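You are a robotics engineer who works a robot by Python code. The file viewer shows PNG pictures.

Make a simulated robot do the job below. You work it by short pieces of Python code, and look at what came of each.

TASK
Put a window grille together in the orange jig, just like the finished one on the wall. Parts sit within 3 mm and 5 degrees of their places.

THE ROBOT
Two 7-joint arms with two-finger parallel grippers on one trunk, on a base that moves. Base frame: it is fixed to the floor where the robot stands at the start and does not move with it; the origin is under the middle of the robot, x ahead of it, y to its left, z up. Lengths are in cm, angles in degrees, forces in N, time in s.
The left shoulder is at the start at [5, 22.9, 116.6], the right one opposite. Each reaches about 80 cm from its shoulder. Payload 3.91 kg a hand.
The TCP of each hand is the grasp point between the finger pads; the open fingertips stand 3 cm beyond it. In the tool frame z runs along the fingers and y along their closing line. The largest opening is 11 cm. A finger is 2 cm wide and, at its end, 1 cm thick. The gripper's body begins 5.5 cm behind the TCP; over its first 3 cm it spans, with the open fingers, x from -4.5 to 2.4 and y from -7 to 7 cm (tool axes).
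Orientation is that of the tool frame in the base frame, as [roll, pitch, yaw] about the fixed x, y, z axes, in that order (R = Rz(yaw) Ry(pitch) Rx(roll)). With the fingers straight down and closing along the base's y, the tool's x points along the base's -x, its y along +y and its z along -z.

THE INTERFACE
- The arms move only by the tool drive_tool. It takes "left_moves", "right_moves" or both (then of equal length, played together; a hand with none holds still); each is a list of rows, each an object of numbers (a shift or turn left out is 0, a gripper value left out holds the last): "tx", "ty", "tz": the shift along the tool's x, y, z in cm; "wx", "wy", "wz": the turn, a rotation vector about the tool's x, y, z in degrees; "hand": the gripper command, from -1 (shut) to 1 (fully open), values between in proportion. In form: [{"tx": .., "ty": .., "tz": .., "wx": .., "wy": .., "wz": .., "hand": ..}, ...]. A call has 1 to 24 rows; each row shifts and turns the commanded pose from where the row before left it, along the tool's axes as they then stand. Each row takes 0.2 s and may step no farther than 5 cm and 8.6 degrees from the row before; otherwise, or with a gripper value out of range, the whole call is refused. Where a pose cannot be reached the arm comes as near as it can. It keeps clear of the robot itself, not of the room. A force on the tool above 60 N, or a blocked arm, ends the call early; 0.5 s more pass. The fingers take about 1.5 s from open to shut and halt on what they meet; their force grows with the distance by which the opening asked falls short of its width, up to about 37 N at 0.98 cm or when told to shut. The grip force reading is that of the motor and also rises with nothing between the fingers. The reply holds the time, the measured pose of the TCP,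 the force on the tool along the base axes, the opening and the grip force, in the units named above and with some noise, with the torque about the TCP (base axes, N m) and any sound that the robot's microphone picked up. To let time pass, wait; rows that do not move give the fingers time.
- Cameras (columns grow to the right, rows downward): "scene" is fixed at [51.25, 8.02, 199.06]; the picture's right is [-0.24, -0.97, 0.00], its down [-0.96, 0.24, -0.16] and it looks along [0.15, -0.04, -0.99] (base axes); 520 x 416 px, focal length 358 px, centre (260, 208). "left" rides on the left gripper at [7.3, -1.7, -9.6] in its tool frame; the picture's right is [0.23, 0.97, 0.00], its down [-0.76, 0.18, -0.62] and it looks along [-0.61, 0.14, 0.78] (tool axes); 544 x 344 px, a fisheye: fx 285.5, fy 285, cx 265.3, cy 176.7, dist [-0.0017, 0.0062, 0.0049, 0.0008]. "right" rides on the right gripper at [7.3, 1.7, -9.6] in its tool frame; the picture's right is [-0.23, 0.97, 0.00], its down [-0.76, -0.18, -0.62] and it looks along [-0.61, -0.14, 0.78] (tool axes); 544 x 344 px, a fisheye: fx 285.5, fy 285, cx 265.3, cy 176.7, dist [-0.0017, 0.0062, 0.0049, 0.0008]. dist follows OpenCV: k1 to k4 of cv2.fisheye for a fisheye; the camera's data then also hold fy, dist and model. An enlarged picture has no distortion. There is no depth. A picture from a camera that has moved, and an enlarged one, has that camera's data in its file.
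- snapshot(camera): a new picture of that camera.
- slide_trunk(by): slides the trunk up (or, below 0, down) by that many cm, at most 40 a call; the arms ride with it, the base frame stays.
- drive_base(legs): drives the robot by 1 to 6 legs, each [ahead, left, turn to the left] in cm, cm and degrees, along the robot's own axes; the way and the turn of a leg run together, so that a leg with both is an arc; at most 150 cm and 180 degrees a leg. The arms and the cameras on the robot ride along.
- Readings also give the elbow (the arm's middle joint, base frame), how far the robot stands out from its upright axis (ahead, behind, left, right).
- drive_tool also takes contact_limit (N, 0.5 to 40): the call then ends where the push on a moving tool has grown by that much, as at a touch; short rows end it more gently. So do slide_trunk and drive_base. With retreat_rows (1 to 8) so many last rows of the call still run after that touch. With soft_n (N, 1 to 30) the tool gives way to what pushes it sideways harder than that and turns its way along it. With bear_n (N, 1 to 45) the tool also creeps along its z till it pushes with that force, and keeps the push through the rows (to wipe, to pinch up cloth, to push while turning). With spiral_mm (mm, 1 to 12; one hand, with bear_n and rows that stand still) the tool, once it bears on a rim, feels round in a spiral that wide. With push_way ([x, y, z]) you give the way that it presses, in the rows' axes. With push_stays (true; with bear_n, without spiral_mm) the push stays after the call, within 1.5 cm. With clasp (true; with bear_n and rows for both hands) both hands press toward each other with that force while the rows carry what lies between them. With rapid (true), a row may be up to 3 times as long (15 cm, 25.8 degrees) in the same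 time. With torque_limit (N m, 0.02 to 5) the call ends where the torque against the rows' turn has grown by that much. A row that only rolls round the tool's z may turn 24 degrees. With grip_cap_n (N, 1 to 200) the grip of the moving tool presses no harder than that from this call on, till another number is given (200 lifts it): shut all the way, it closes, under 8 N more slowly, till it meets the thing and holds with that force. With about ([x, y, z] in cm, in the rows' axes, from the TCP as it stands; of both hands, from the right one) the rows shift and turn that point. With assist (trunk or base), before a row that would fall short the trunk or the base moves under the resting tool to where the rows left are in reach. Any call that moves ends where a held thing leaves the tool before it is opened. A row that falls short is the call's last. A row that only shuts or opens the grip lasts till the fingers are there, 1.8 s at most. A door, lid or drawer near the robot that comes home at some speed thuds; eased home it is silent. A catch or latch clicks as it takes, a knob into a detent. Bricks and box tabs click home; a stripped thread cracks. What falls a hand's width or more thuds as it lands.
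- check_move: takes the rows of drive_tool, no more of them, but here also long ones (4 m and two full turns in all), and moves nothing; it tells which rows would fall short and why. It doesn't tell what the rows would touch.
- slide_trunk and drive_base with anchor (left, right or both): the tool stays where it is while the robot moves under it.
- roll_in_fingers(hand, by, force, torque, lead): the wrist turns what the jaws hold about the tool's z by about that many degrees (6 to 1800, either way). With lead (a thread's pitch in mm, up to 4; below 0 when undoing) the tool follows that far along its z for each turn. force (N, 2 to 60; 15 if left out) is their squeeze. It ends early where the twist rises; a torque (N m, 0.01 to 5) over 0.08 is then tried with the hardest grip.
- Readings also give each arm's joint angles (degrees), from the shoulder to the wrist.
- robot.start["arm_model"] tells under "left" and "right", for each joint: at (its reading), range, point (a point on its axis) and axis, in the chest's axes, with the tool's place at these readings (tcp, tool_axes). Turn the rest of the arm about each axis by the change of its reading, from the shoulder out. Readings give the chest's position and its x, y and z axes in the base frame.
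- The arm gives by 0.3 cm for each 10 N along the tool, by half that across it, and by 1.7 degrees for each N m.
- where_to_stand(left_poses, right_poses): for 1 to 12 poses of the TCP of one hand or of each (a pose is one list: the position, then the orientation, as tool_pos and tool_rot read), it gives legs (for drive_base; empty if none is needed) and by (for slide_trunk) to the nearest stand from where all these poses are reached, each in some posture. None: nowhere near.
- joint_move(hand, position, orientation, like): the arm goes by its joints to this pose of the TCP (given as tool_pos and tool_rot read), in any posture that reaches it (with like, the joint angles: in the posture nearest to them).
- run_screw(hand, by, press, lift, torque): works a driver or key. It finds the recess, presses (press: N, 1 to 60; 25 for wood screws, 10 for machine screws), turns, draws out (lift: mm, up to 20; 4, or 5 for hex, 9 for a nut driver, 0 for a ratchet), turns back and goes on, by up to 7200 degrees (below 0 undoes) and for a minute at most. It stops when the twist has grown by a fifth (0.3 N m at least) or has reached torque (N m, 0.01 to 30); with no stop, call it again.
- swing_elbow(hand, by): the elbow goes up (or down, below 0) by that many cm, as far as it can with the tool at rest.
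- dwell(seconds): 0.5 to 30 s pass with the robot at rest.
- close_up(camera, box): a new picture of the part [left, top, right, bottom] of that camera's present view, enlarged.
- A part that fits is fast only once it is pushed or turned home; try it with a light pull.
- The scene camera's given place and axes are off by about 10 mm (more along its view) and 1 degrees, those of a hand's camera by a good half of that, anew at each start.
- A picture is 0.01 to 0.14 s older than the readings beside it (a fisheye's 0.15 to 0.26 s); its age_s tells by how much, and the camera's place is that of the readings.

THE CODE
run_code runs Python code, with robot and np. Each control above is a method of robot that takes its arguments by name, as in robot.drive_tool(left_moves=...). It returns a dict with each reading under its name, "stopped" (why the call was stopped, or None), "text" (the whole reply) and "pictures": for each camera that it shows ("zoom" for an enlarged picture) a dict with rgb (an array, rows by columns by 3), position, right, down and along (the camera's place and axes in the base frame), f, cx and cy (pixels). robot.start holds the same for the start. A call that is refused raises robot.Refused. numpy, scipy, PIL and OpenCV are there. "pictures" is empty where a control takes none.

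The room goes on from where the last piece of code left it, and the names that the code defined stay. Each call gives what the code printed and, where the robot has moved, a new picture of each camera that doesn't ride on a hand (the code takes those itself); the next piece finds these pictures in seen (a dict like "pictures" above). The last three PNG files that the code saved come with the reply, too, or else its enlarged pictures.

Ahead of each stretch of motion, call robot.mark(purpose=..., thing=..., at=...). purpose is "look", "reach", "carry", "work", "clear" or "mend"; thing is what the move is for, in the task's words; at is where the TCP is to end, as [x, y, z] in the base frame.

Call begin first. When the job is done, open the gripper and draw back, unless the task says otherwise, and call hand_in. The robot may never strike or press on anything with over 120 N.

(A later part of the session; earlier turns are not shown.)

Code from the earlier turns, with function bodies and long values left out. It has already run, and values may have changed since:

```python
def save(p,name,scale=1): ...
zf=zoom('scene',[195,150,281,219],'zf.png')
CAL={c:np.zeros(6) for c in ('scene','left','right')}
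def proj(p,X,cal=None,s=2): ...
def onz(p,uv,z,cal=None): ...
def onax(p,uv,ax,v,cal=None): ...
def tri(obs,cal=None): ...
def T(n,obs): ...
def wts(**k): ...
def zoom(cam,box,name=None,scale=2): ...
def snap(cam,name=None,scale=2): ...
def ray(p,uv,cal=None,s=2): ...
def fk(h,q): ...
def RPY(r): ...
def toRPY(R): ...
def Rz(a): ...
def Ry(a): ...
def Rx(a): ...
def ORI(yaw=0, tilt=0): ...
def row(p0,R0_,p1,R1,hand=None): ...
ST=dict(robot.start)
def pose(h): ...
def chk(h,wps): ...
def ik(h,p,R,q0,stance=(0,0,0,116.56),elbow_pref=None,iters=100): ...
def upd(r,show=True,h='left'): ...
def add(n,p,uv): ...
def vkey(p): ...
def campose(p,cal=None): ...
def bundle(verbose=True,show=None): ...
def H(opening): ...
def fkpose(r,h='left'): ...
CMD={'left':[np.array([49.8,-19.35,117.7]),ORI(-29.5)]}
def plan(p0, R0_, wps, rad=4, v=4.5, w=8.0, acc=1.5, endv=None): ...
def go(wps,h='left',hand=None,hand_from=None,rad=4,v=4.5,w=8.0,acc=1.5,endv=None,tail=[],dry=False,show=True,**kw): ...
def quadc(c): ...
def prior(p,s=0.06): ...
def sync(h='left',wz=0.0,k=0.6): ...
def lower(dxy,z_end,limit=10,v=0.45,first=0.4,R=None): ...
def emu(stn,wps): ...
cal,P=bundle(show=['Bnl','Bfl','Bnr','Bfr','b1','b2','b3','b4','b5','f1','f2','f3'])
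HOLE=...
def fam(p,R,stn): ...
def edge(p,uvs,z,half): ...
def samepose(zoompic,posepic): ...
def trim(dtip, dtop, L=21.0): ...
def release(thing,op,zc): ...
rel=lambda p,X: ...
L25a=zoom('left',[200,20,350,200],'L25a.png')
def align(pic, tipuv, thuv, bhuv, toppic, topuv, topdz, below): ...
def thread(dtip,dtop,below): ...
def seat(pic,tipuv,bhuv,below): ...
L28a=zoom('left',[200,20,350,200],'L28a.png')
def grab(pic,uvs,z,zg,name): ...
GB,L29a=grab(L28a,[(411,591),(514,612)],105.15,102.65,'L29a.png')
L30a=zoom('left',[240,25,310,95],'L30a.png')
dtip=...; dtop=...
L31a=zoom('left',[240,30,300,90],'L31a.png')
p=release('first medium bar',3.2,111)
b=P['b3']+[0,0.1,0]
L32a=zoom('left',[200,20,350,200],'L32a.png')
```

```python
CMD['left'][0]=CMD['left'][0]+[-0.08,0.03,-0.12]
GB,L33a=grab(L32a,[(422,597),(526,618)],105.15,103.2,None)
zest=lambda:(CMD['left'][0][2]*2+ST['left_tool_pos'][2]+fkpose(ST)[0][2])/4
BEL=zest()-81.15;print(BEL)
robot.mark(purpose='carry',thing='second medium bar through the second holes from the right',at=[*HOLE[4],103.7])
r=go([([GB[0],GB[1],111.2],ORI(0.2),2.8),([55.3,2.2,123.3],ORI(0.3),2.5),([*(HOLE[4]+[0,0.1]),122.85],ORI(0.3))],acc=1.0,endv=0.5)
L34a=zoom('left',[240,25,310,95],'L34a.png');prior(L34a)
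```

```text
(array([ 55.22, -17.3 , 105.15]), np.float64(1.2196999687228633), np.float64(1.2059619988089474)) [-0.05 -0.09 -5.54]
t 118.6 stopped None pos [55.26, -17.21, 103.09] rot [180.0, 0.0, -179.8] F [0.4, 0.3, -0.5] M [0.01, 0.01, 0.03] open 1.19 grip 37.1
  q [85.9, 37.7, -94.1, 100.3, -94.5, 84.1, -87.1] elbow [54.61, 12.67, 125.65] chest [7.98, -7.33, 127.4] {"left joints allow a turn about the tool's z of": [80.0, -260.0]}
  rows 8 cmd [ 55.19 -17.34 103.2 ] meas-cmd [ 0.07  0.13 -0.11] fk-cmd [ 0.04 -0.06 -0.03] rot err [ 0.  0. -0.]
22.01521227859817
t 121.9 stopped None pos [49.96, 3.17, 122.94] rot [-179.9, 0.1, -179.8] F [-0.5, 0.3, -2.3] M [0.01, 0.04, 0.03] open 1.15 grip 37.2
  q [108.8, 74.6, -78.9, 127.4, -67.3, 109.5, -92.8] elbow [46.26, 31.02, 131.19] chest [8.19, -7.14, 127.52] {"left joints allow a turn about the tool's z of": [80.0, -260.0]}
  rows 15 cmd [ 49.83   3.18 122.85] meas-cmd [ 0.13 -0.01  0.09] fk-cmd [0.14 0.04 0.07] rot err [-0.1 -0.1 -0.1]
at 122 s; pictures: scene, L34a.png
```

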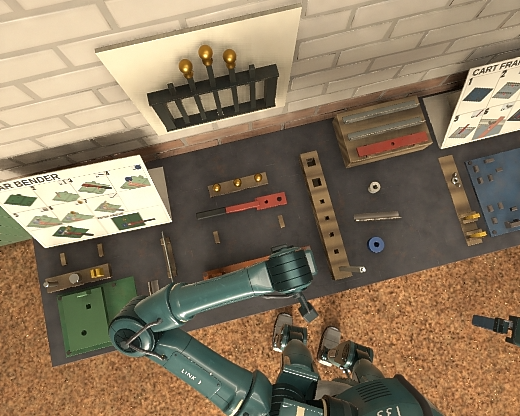

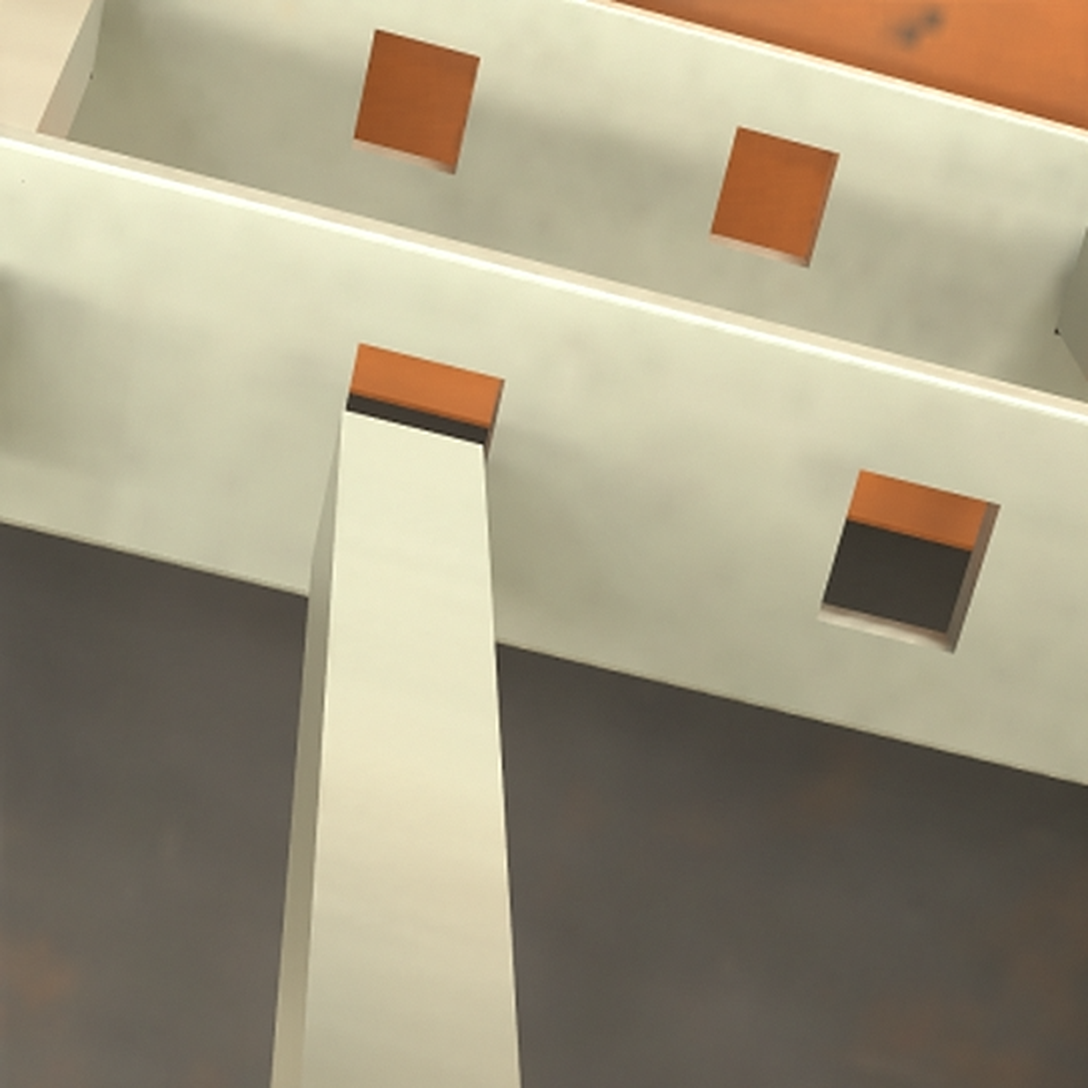

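```python
dtip,dtop=align(L34a,[(343,410),(483,444)],[(360,343),(505,379)],[(377,29),(481,57)],L25a,[(419,857),(547,883)],-0.55,BEL)
thread(dtip,dtop,BEL)
L35a=zoom('left',[240,30,300,90],'L35a.png');prior(L35a)
```

```text
tip [ 49.84   3.17 100.87] 1.192 0.73
th [49.67  3.29 99.42] 1.278 0.59
bh [49.67  3.28 83.75] 1.277 0.18
top [ 49.97   3.23 122.34] 1.18 -0.46
dtip [-0.17  0.12] dtop [-0.22  0.08]
stopped:  pos [49.49, 3.37, 119.96] fk [ 49.77   3.33 120.01] rot [-179.9, 0.3, -179.8] F [0.1, -0.9, -3.5] M [-0.08, -0.04, 0.03] open 1.15 []
t 126.5 stopped None pos [49.7, 3.27, 107.1] rot [-179.9, 0.2, -179.8] F [0.7, 0.0, -2.9] M [0.02, -0.03, 0.02] open 1.15 grip 37.3
  q [87.4, 80.5, -90.3, 135.3, -92.5, 88.1, -95.2] elbow [44.62, 32.93, 127.16] chest [8.21, -7.14, 127.52] {"left joints allow a turn about the tool's z of": [70.0, -260.0]}
  rows 12 cmd [ 49.61   3.26 107.12] meas-cmd [ 0.09  0.01 -0.02] fk-cmd [0.31 0.07 0.08] rot err [-0.19 -0.07 -0.1 ]
at 127 s; pictures: scene, L35a.png
```

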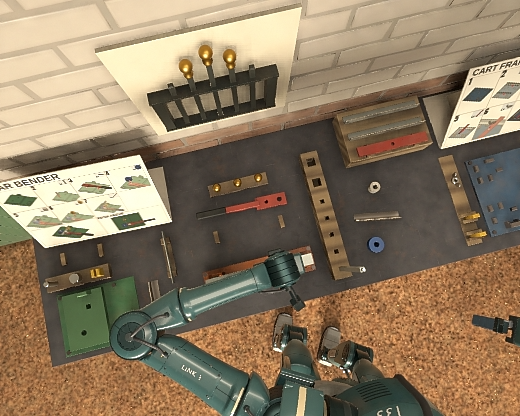

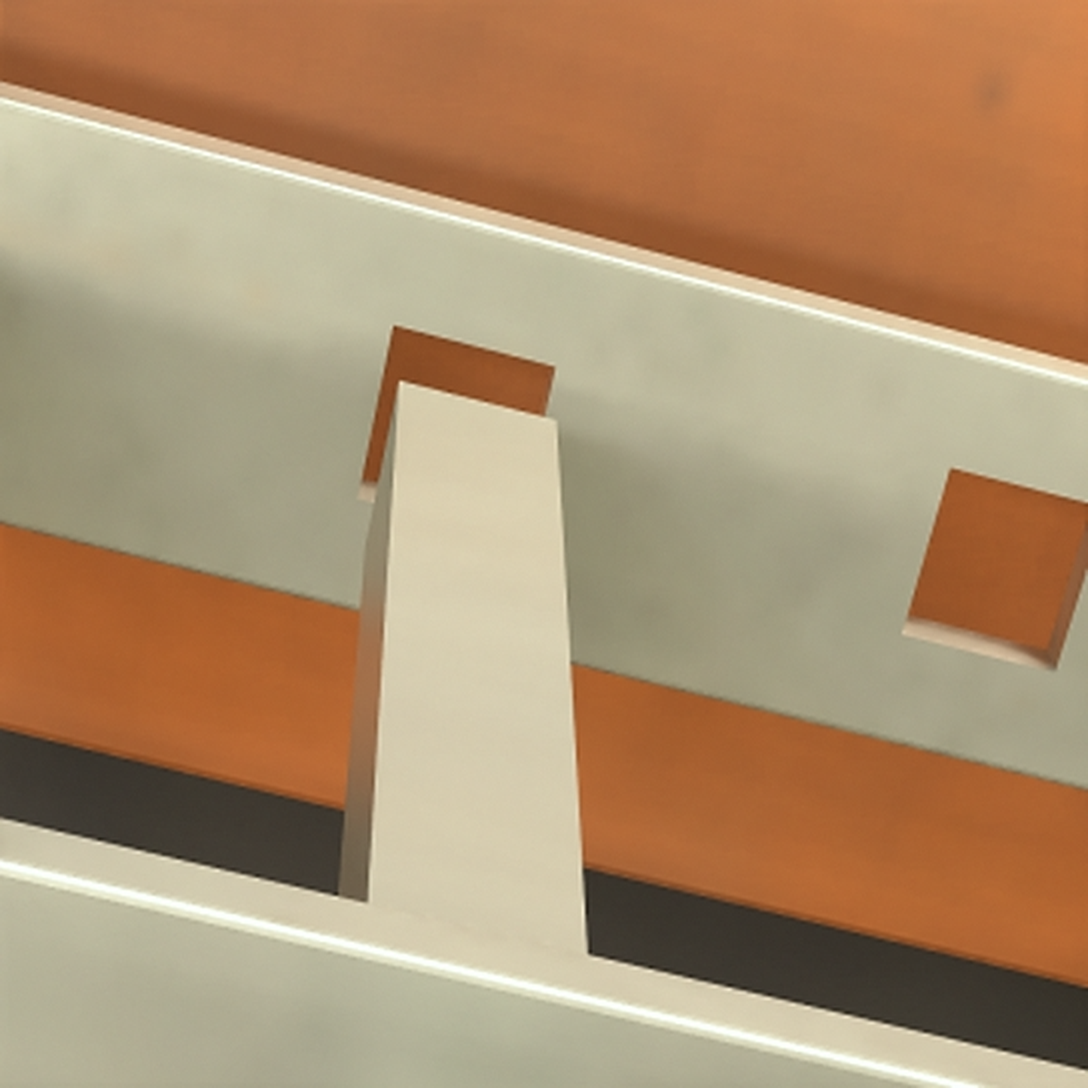

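```python
seat(L35a,[(400,380),(556,420)],[(395,325),(555,367)],BEL)
p=release('second medium bar',3.2,111)
b=P['b1']+[0,0.1,0]
robot.mark(purpose='reach',thing='long bar',at=[b[0],b[1],105.3])
r=go([([p[0],p[1],114.2],ORI(0.2),3.5),([b[0],b[1],113.7],ORI(0.2))],endv=0.7)
L36a=zoom('left',[200,20,350,200],'L36a.png');prior(L36a)
print(chk('left',[([b[0],b[1],105.3],ORI(0)),([b[0],b[1],113],ORI(0)),([44.4,7,125.4],ORI(0)),([49.8,7.6,125],ORI(0))]))
print(chk('left',[([b[0],b[1],105.3],ORI(0)),([b[0],b[1],113],ORI(0)),([55,-12,118],ORI(0)),([55,7,125.4],ORI(0)),([49.8,7.6,125],ORI(0))]))
```

```text
[-0.   -0.04]
stopped: stopped in row 9 (left hand): the force on the tool changed by as much pos [49.8, 3.19, 103.75] fk [ 49.73   3.23 103.7 ] rot [-180.0, 0.2, -179.8] F [1.4, 0.5, -2.7] M [0.06, -0.01, 0.01] open 1.15 []
t 132.3 stopped None pos [44.24, -17.48, 113.78] rot [180.0, 0.0, -179.7] F [-0.6, 0.0, -1.2] M [-0.01, 0.05, 0.01] open 3.18 grip 0.0
  q [96.9, 34.3, -87.9, 118.3, -82.3, 92.6, -65.8] elbow [54.58, 10.92, 131.21] chest [7.98, -7.17, 128.0] {"left joints allow a turn about the tool's z of": [100.0, -240.0]}
  rows 12 cmd [ 44.36 -17.33 113.7 ] meas-cmd [-0.12 -0.15  0.08] fk-cmd [-0.11  0.    0.19] rot err [0.  0.  0.1]
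every row is in reach
every row is in reach
at 132 s; pictures: scene, L36a.png
```

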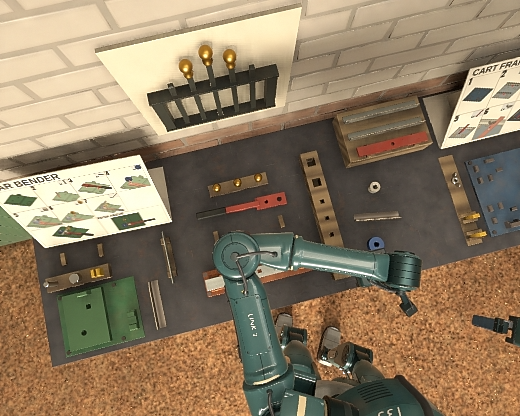

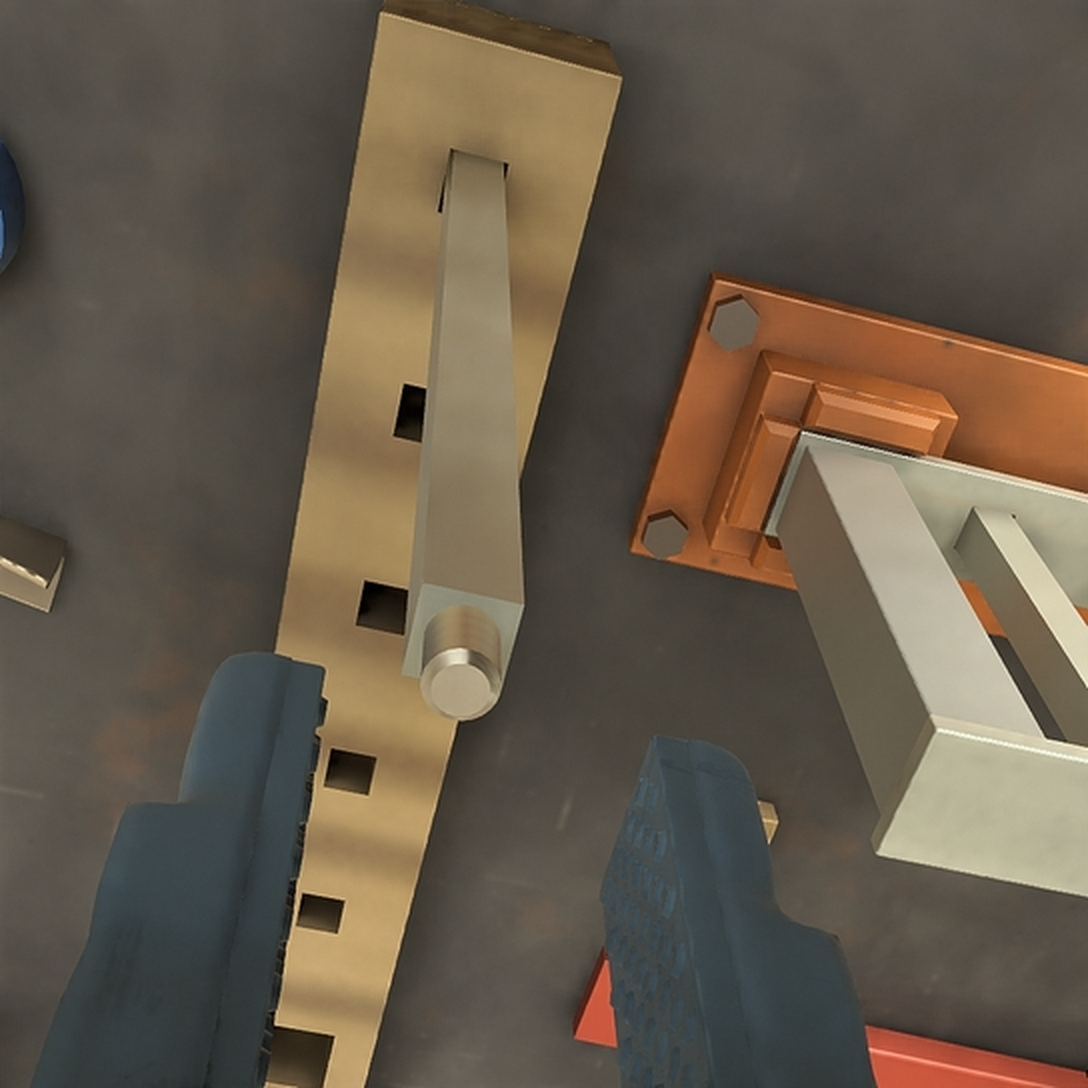

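```python
GB,L37a=grab(L36a,[(421,583),(524,605)],108.08,105.3,None)
BEL=zest()-81.15;print(BEL)
robot.mark(purpose='carry',thing='long bar through the middle holes',at=[*HOLE[3],105.8])
r=go([([GB[0],GB[1],113.2],ORI(0.2),2.8),([45,7.2,125.4],ORI(0.3),2.2),([*(HOLE[3]+[-0.05,0.15]),124.95],ORI(0.3))],acc=1.0,endv=0.5)
L38a=zoom('left',[240,20,310,90],'L38a.png');prior(L38a)
```

```text
(array([ 44.21, -17.51, 108.08]), np.float64(1.2133316656295081), np.float64(0.4478117938630384)) [-0.11 -0.18 -5.66]
t 134.7 stopped None pos [44.28, -17.43, 105.15] rot [180.0, 0.0, -179.8] F [-0.1, 0.2, -0.2] M [0.02, 0.02, 0.0] open 1.19 grip 36.8
  q [87.9, 34.2, -94.7, 118.6, -94.4, 85.7, -65.4] elbow [55.12, 10.57, 126.59] chest [7.99, -7.16, 127.99] {"left joints allow a turn about the tool's z of": [100.0, -240.0]}
  rows 8 cmd [ 44.25 -17.51 105.3 ] meas-cmd [ 0.03  0.08 -0.15] fk-cmd [-0.01  0.17  0.13] rot err [ 0.  0. -0.]
24.144521583869874
t 138.2 stopped None pos [49.98, 7.91, 125.1] rot [180.0, 0.0, -179.8] F [-0.4, -0.1, -3.2] M [0.04, -0.01, 0.0] open 1.18 grip 37.5
  q [109.0, 82.0, -73.4, 126.8, -64.9, 115.8, -99.1] elbow [43.62, 33.92, 130.07] chest [8.06, -7.15, 127.57] {"left joints allow a turn about the tool's z of": [70.0, -270.0]}
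  rows 16 cmd [ 49.76   7.73 124.95] meas-cmd [0.22 0.18 0.15] fk-cmd [0.09 0.16 0.03] rot err [ 0.   0.  -0.1]
at 138 s; pictures: scene, L38a.png
```

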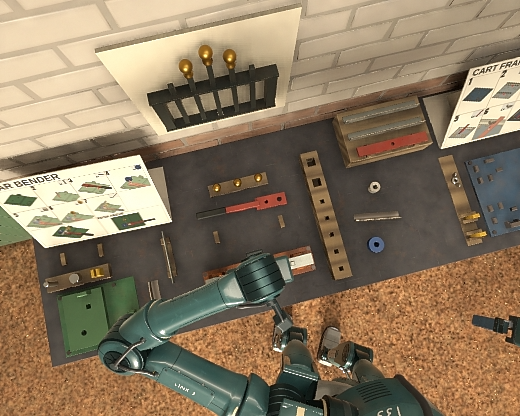

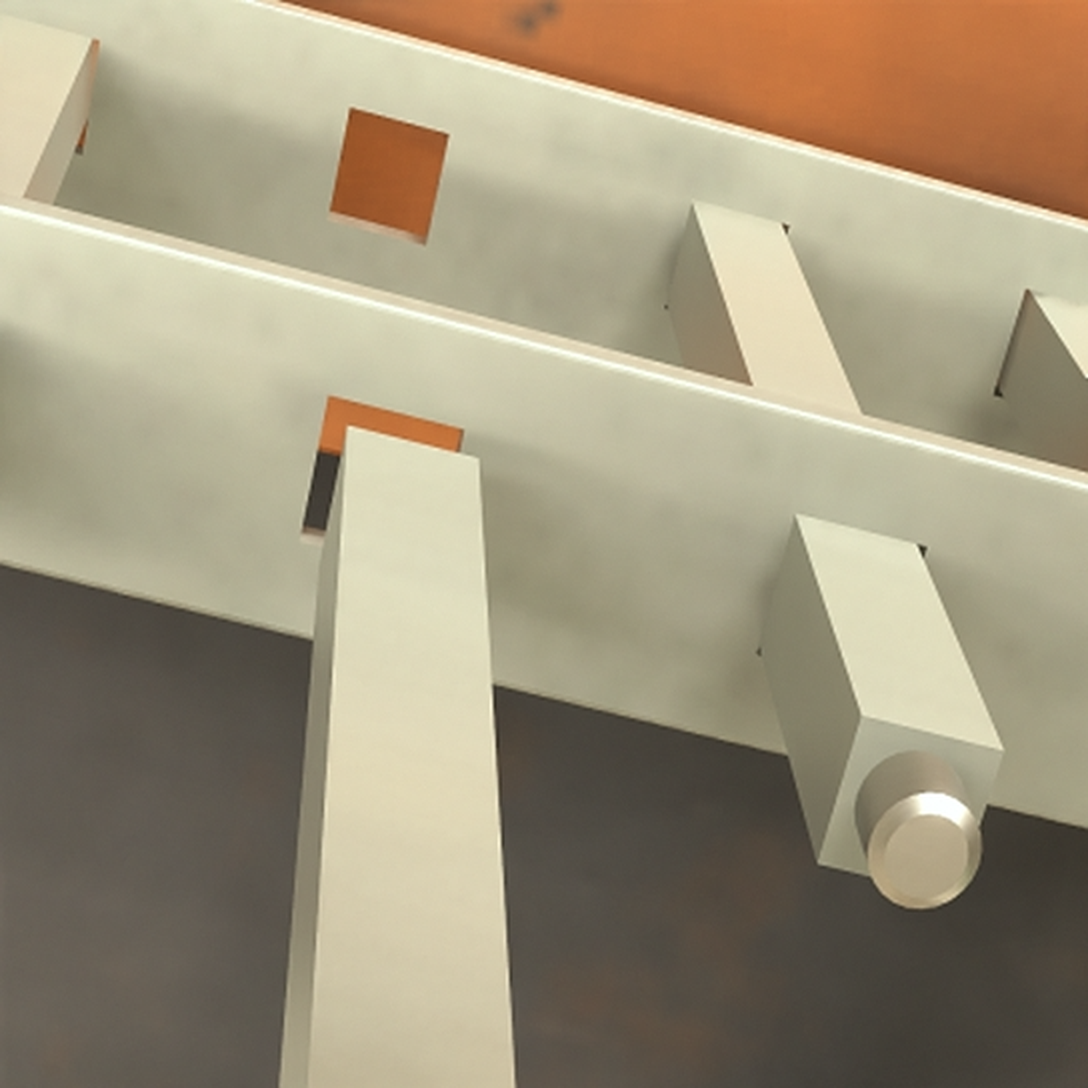

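```python
dtip,dtop=align(L38a,[(348,425),(479,458)],[(329,395),(464,429)],[(351,108),(450,134)],L25a,[(419,857),(547,883)],-0.55,BEL)
thread(dtip,dtop,BEL)
L39a=zoom('left',[240,25,300,85],'L39a.png');prior(L39a)
```

```text
tip [ 49.78   7.86 100.85] 1.198 0.32
th [49.93  7.73 99.42] 1.278 0.37
bh [49.95  7.73 83.75] 1.284 0.42
top [ 49.93   7.87 124.45] 1.18 -0.62
dtip [ 0.15 -0.14] dtop [ 0.06 -0.13]
stopped:  pos [49.91, 7.63, 121.99] fk [ 49.89   7.76 121.98] rot [180.0, 0.0, -179.8] F [-1.8, 0.3, -3.0] M [0.03, 0.17, 0.0] open 1.18 []
t 143.0 stopped None pos [49.99, 7.66, 109.26] rot [180.0, 0.3, -179.8] F [-0.9, 1.3, -3.7] M [0.09, 0.05, 0.01] open 1.18 grip 37.3
  q [87.9, 90.3, -86.5, 136.9, -89.3, 91.0, -103.6] elbow [40.65, 36.37, 127.81] chest [8.04, -7.13, 127.57] {"left joints allow a turn about the tool's z of": [60.0, -270.0]}
  rows 12 cmd [ 49.82   7.6  109.24] meas-cmd [0.17 0.06 0.02] fk-cmd [ 0.    0.1  -0.09] rot err [ 0.01 -0.09 -0.1 ]
at 143 s; pictures: scene, L39a.png
```

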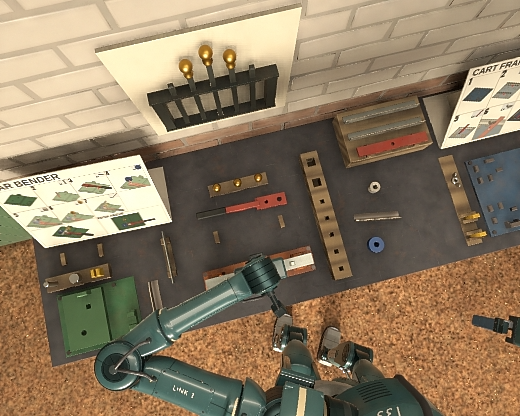

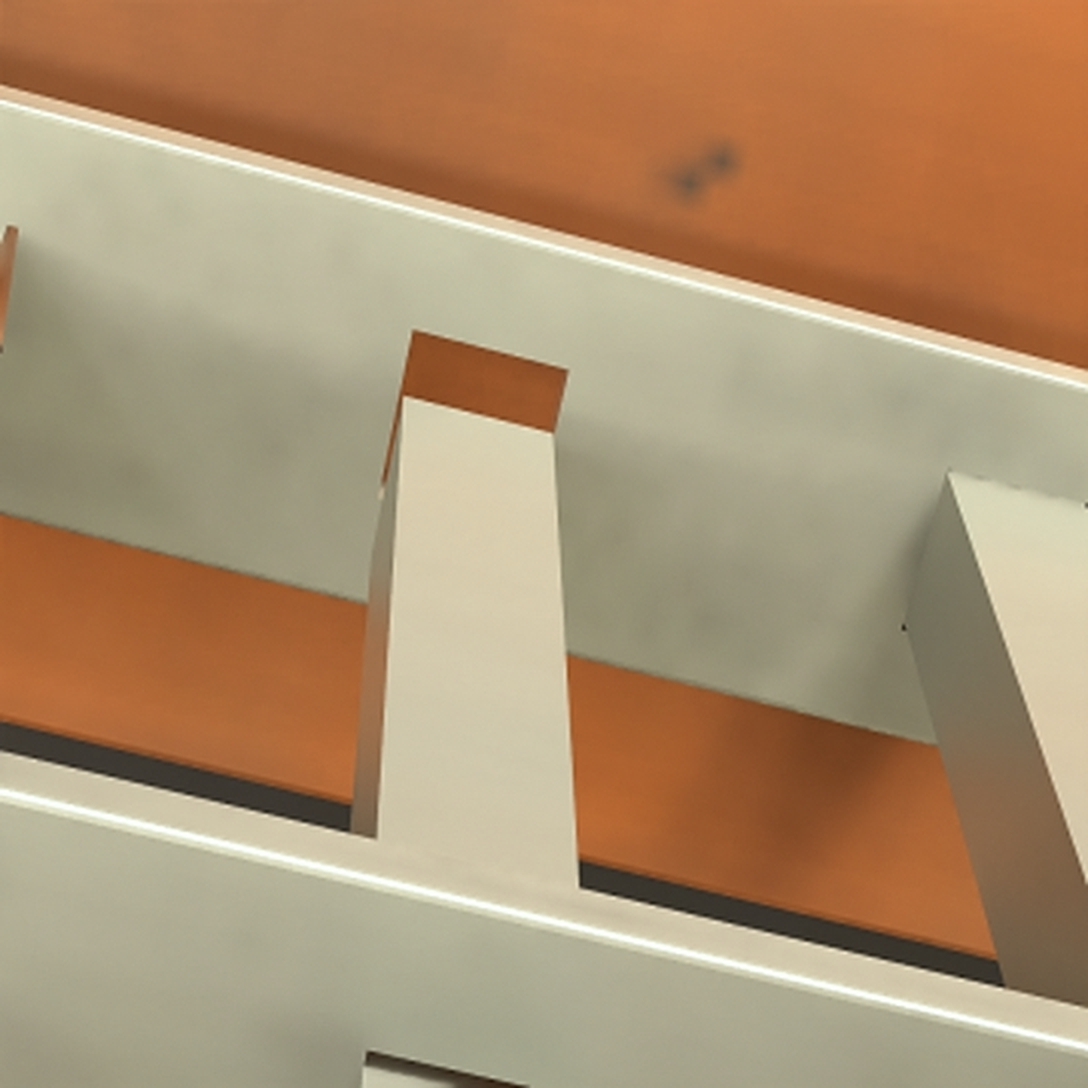

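```python
seat(L39a,[(404,395),(554,433)],[(413,330),(569,370)],BEL)
print(ST['left_elbow'],ST['chest position'])
def shoulder(): return np.array(ST['chest position'])+np.array(ST['chest axes']).T@[5,22.9,0]
def segd(a,b,x):
    t=np.clip((x-a)@(b-a)/((b-a)@(b-a)),0,1);return np.linalg.norm(a+t*(b-a)-x)
def clear(p,R,obst,sw=0):
    S=shoulder();W=np.array(p)-19*R[:,2];d=np.linalg.norm(W-S);u=(W-S)/d
    a=(31.06**2-30.07**2+d*d)/(2*d);rr=np.sqrt(max(31.06**2-a*a,0))
    l=np.cross([0,0,1],u);l/=np.linalg.norm(l);up=np.cross(u,l)
    E=S+a*u+rr*(np.cos(np.radians(sw))*l+np.sin(np.radians(sw))*up)
    return round(d,1),E.round(1),round(min(min(segd(S,E,o),segd(E,W,o)) for o in obst),1)
obst=[np.array(o) for o in ([49.8,16.6,103.2],[49.8,12.1,106.8],[49.8,7.6,109.7],[49.8,3.1,106.8])]
print('now',clear(*CMD['left'],obst))
for t in (18,25):
  for yw in (0,-30):
    for f in ('f3','f2','f1'):
        R=ORI(yw,t);print(t,yw,f,[clear(P[f]-1.5*R[:,2],R,obst,sw) for sw in (-15,0,15)])
  for k,z in ((4,108.6),(2,108.6),(3,111.6)):
    R=ORI(65,t);q=np.array([*HOLE[k],z])-1.5*R[:,2];print('  place',k,clear(q,R,obst),chk('left',[([58,7,116],ORI(30,t)),(q+[0,0,5],R),(q,R)])[:90])
```

```text
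[-0.14  0.05]
stopped: stopped in row 9 (left hand): the force on the tool changed by as much pos [49.81, 7.64, 105.76] fk [ 49.79   7.74 105.72] rot [-179.9, 0.3, -179.8] F [0.4, 0.9, -2.3] M [0.04, 0.07, -0.02] open 1.18 []
[40.7, 36.45, 127.48] [8.04, -7.16, 127.56]
now (np.float64(26.2), array([ 40.6,  36.3, 126. ]), np.float64(15.0))
18 0 f3 [(np.float64(55.6), array([ 49.8,  17.7, 112.4]), np.float64(6.3)), (np.float64(55.6), array([ 51.2,  17.9, 115.3]), np.float64(8.8)), (np.float64(55.6), array([ 52.6,  17.2, 118.3]), np.float64(10.8))]
18 0 f2 [(np.float64(54.8), array([ 47.9,  22.1, 112.2]), np.float64(8.3)), (np.float64(54.8), array([ 49.5,  22.5, 115.3]), np.float64(10.3)), (np.float64(54.8), array([ 51. ,  22. , 118.5]), np.float64(12.0))]
18 0 f1 [(np.float64(54.9), array([ 46.1,  25.3, 112.2]), np.float64(9.5)), (np.float64(54.9), array([ 47.6,  25.9, 115.3]), np.float64(11.7)), (np.float64(54.9), array([ 49.1,  25.6, 118.5]), np.float64(13.6))]
18 -30 f3 [(np.float64(55.9), array([ 49.4,  19. , 112.4]), np.float64(7.1)), (np.float64(55.9), array([ 50.8,  19.3, 115.3]), np.float64(9.3)), (np.float64(55.9), array([ 52.1,  18.7, 118.2]), np.float64(11.3))]
18 -30 f2 [(np.float64(55.5), array([ 47.6,  23. , 112.3]), np.float64(8.8)), (np.float64(55.5), array([ 49.1,  23.4, 115.3]), np.float64(11.2)), (np.float64(55.5), array([ 50.5,  23. , 118.3]), np.float64(12.7))]
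18 -30 f1 [(np.float64(56.0), array([ 46.1,  25.7, 112.5]), np.float64(10.5)), (np.float64(56.0), array([ 47.4,  26.3, 115.3]), np.float64(12.4)), (np.float64(56.0), array([ 48.8,  26.1, 118.2]), np.float64(14.2))]
  place 4 (np.float64(26.8), array([ 49.7,  27.3, 127.9]), np.float64(18.4)) every row is in reach
  place 2 (np.float64(23.7), array([ 41.3,  35.8, 127.9]), np.float64(18.6)) every row is in reach
  place 3 (np.float64(25.1), array([ 46. ,  31.8, 129.5]), np.float64(21.3)) every row is in reach
25 0 f3 [(np.float64(54.0), array([ 48.7,  19.3, 111.6]), np.float64(5.6)), (np.float64(54.0), array([ 50.5,  19.5, 114.9]), np.float64(8.1)), (np.float64(54.0), array([ 52.1,  18.6, 118.2]), np.float64(10.4))]
25 0 f2 [(np.float64(53.1), array([ 46.6,  23.7, 111.4]), np.float64(7.2)), (np.float64(53.1), array([ 48.5,  24.1, 114.8]), np.float64(9.7)), (np.float64(53.1), array([ 50.3,  23.5, 118.3]), np.float64(11.3))]
25 0 f1 [(np.float64(53.2), array([ 44.5,  26.8, 111.4]), np.float64(8.7)), (np.float64(53.2), array([ 46.2,  27.5, 114.8]), np.float64(10.8)), (np.float64(53.2), array([ 48.1,  27.2, 118.3]), np.float64(12.6))]
25 -30 f3 [(np.float64(54.4), array([ 48.1,  21.2, 111.6]), np.float64(7.1)), (np.float64(54.4), array([ 49.8,  21.5, 114.9]), np.float64(9.0)), (np.float64(54.4), array([ 51.3,  20.8, 118.1]), np.float64(10.9))]
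25 -30 f2 [(np.float64(54.1), array([ 46. ,  24.8, 111.6]), np.float64(8.2)), (np.float64(54.1), array([ 47.7,  25.4, 114.9]), np.float64(10.5)), (np.float64(54.1), array([ 49.4,  25. , 118.1]), np.float64(12.6))]
25 -30 f1 [(np.float64(54.8), array([ 44.3,  27.3, 111.7]), np.float64(10.3)), (np.float64(54.8), array([ 45.8,  28.1, 114.9]), np.float64(12.2)), (np.float64(54.8), array([ 47.4,  27.9, 118. ]), np.float64(13.7))]
  place 4 (np.float64(27.0), array([ 51.1,  24.9, 127.4]), np.float64(17.6)) every row is in reach
  place 2 (np.float64(23.2), array([ 43.5,  34.2, 127.3]), np.float64(17.9)) every row is in reach
  place 3 (np.float64(24.9), array([ 47.9,  29.7, 129. ]), np.float64(20.4)) every row is in reach
at 146 s; pictures: scene
```

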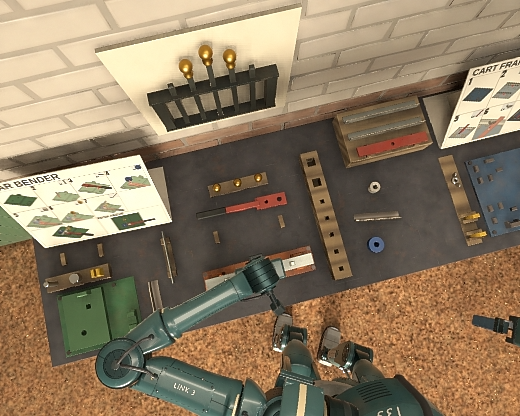

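```python
p=release('long bar',2.8,114)
RF=ORI(-15,18);zF=RF[:,2]
g=P['f3']+[0,0.08,0]-1.5*zF
robot.mark(purpose='reach',thing='first brass finial',at=g.tolist())
def go2(wps,hands,**k):
    # like go, with the opening changed only from a given share of the way on
    p,R=CMD['left'];poses=plan(p,R,wps,k.get('rad',4),4.5,8.0,k.get('acc',1.5),k.get('endv',0.7));rows=[]
    for i,(q,Q) in enumerate(poses):
        rows.append(row(p,R,q,Q,hands[1] if i>=hands[0]*len(poses) else None));p,R=q,Q
    assert len(rows)<=24
    c=robot.check_move(left_moves=rows)['text'];assert 'every row' in c,c
    r=upd(robot.drive_tool(left_moves=rows));CMD['left']=[p,R];assert not r['stopped'];return r
r=go2([([p[0],p[1],116],ORI(0.2),2.5),([65,4,112],ORI(-8,10),7),(g+[-0.5,0,6.5],RF)],(0.45,H(4.8)))
print(clear(*CMD['left'],obst))
L40=snap('left','L40.png');prior(L40)
L40a=zoom('left',[190,20,350,200],'L40a.png')
```

```text
t 149.8 stopped None pos [78.48, 0.91, 92.05] rot [-180.0, 17.9, 165.0] F [0.8, 0.1, -0.1] M [-0.01, -0.03, 0.01] open 4.78 grip 0.2
  q [69.5, 53.0, -90.0, 68.2, -106.5, 55.2, -144.1] elbow [52.09, 21.45, 120.38] chest [8.03, -7.16, 127.56] {"left joints allow a turn about the tool's z of": [30.0, -320.0]}
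(np.float64(52.6), array([ 51.2,  21.7, 118.6]), np.float64(12.7))
at 150 s; pictures: scene, L40.png, L40a.png
```

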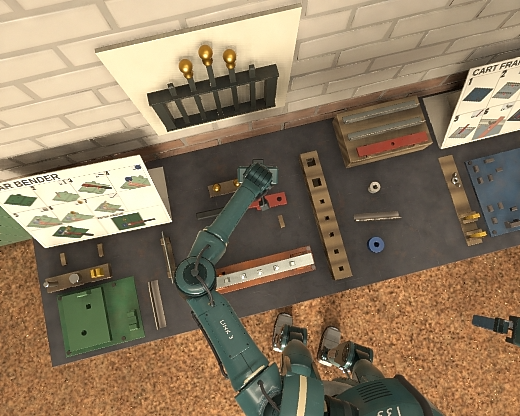

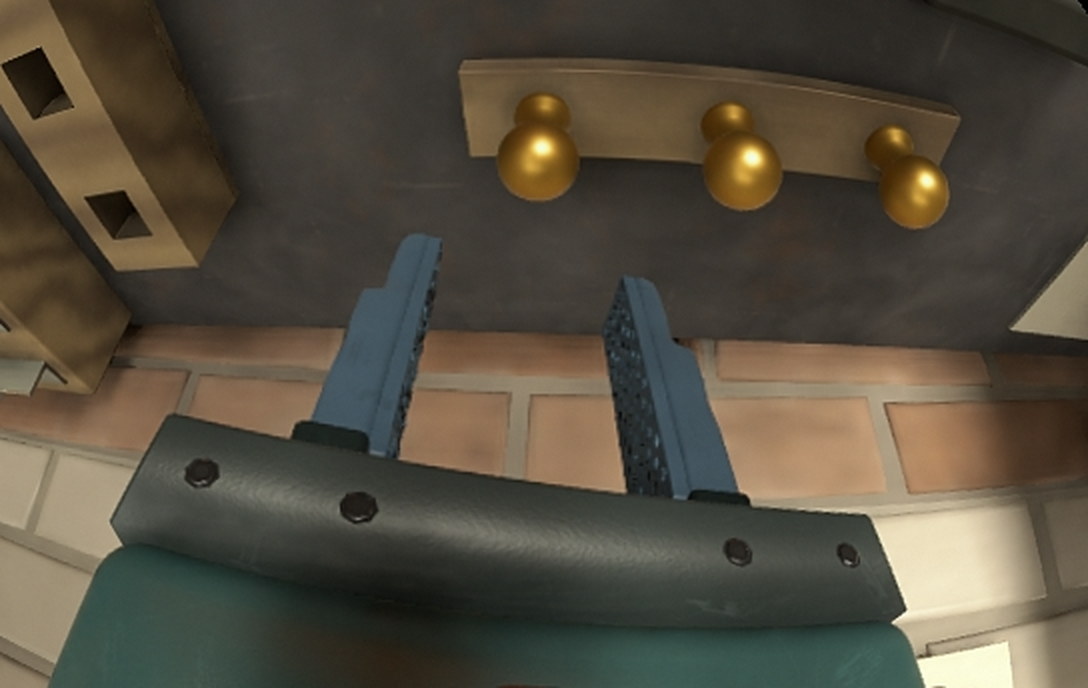

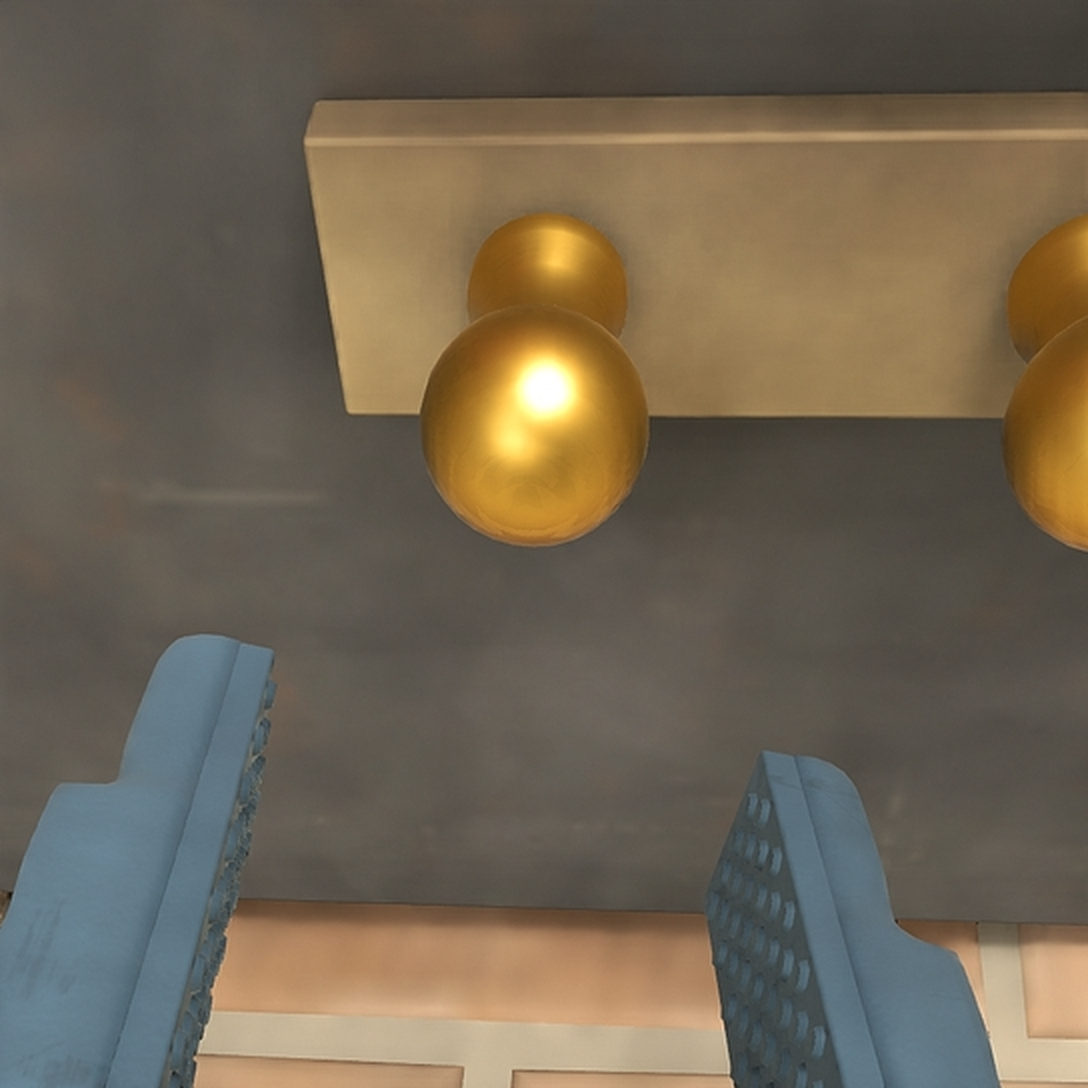

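```python
S20=zoom('scene',[220,238,306,307],'S20.png')
def pick_ball(pic,uv,name):
    X=onz(pic,uv,84.12);d=rel(pic,X);p,R=CMD['left'];g=p+d-1.5*R[:,2]-0.05*R[:,1];print('ball',X,'goal',g)
    assert abs(g[2]-85.55)<0.3
    r=go([(g+[0,0,4],R),(g,R)],acc=1.2,endv=0.6,tail=[{'hand':-1}])
    z_=zoom('left',[190,40,350,210],name);prior(z_);return CMD['left'][0].copy(),z_
print([onz(L40,uv,84.12) for uv in [(538,160),(742,171),(914,192)]])
GF,L41a=pick_ball(L40a,(535,426),'L41a.png')
```

```text
[array([78.83,  0.75, 84.12]), array([78.84,  7.63, 84.12]), array([78.8 , 14.56, 84.12])]
ball [78.84  0.77 84.12] goal [78.28  0.81 85.54]
t 151.9 stopped None pos [78.33, 0.86, 85.58] rot [-179.7, 18.4, 165.1] F [1.1, 0.7, 0.0] M [-0.03, 0.01, 0.01] open 2.68 grip 36.7
  q [62.9, 47.6, -90.7, 59.2, -107.0, 47.1, -145.5] elbow [51.96, 19.18, 117.37] chest [8.04, -7.15, 127.56] {"left joints allow a turn about the tool's z of": [20.0, -330.0]}
  rows 7 cmd [78.28  0.81 85.54] meas-cmd [0.05 0.05 0.04] fk-cmd [ 0.07  0.15 -0.08] rot err [-0.38 -0.31  0.01]
at 152 s; pictures: scene, S20.png, L41a.png
```

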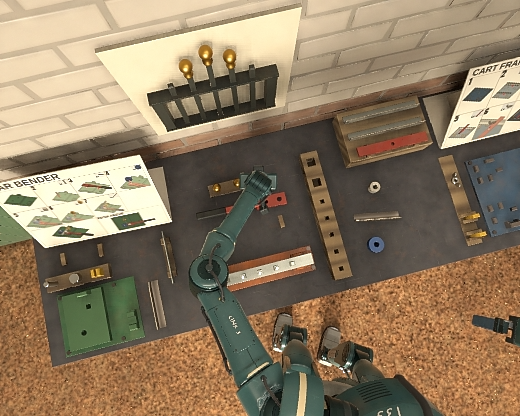

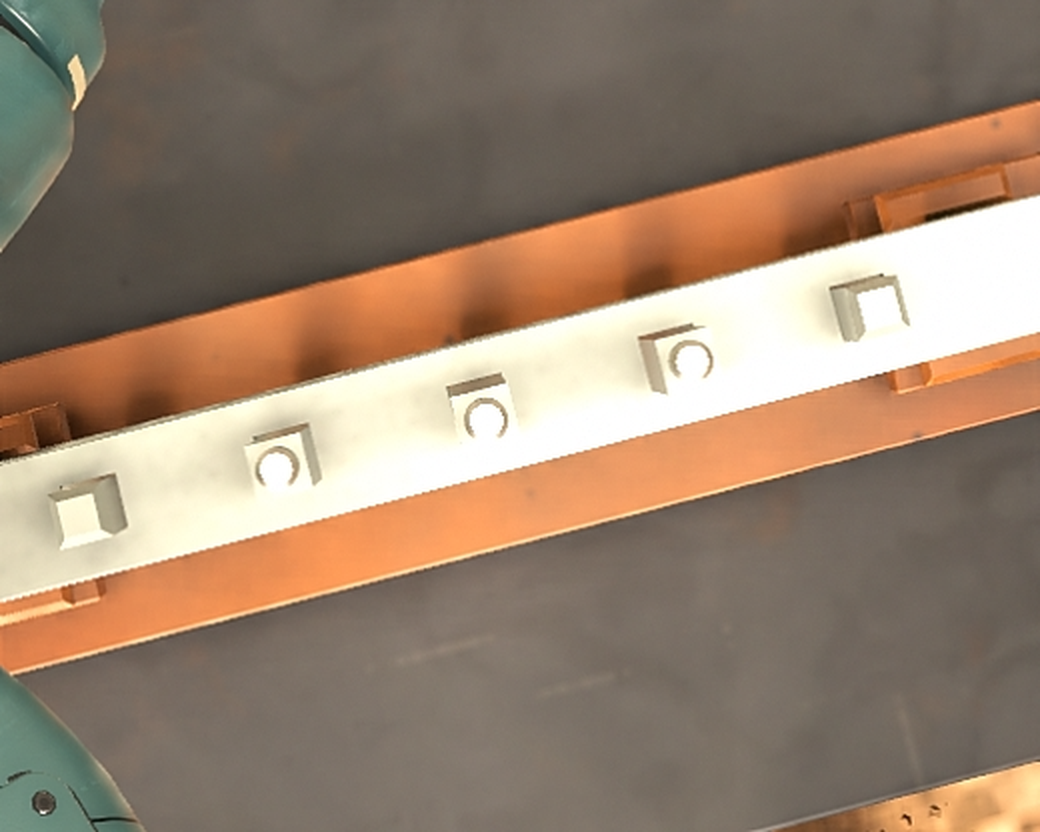

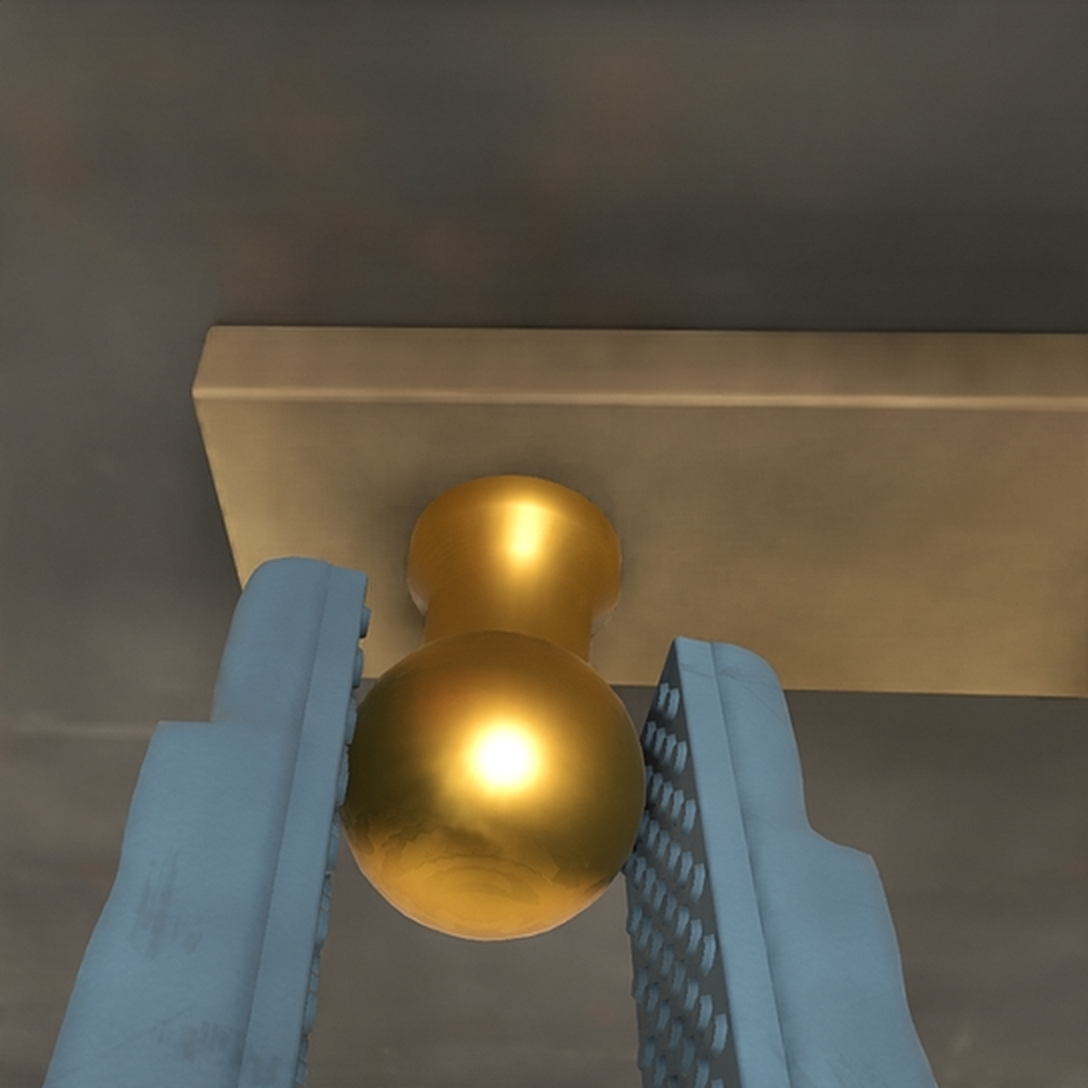

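```python
def balltool(pic,uv,dia_px,D=2.76):
    o,d=ray(pic,uv);_,d1=ray(pic,(uv[0]-dia_px/2,uv[1]));_,d2=ray(pic,(uv[0]+dia_px/2,uv[1]))
    rg=D/2/np.sin(np.arccos(d1@d2)/2);return o+rg*d
Rm=RPY(ST['left_tool_rot'])
for X in (onz(L41a,(494,786),84.12),balltool(L41a,(494,786),306),balltool(L41a,(494,786),306,2.8),tri([(L41a,(494,786)),(zf,(764,330))]),tri([(L41a,(494,786)),(L40a,(535,426))])):
    print(X,Rm.T@rel(L41a,X))
print('hover',balltool(L40a,(535,426),229),balltool(L40a,(535,426),229,2.8),tri([(L40a,(535,426)),(zf,(764,330))]))
print('board corner',onz(L41a,(192,392),81.15),onz(L40a,(304,142),81.15),onz(zf,(884,399),81.15),tri([(L41a,(192,392)),(zf,(884,399))]))
print(L40a['position'],L40a['along'],L40a['age_s'],CAL[vkey(L40a)],L41a['position'],L41a['along'],CAL[vkey(L41a)])
print('pins',onz(S20,(277,468),106.77),onz(S20,(486,420),109.65),onz(S20,(691,360),106.77))
L41=snap('left','L41.png');S21=zoom('scene',[195,150,281,219],'S21.png')
```

```text
[79.07  0.7  84.12] [-0.2   0.1   1.59]
[79.17  0.69 84.05] [-0.28  0.12  1.7 ]
[79.34  0.67 83.92] [-0.4   0.14  1.87]
[79.32  0.68 83.93] [-0.39  0.15  1.86]
[78.54  0.78 84.51] [0.17 0.04 1.05]
hover [78.92  0.76 84.  ] [79.09  0.74 83.78] [79.49  0.67 83.25]
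board corner [77.2  -2.23 81.15] [77.   -2.2  81.15] [77.27 -2.25 81.15] [77.3  -2.27 81.03]
[68.56  1.9  98.92] [ 0.83 -0.08 -0.56] 0.198 [-0.12 -0.05 -0.01  0.    0.    0.  ] [68.41  1.67 92.3 ] [ 0.83 -0.08 -0.55] [-0.09  0.09  0.08  0.    0.    0.  ]
pins [ 49.75  12.02 106.77] [ 49.71   7.54 109.65] [ 49.81   3.07 106.77]
at 152 s; pictures: L41.png, S21.png
```

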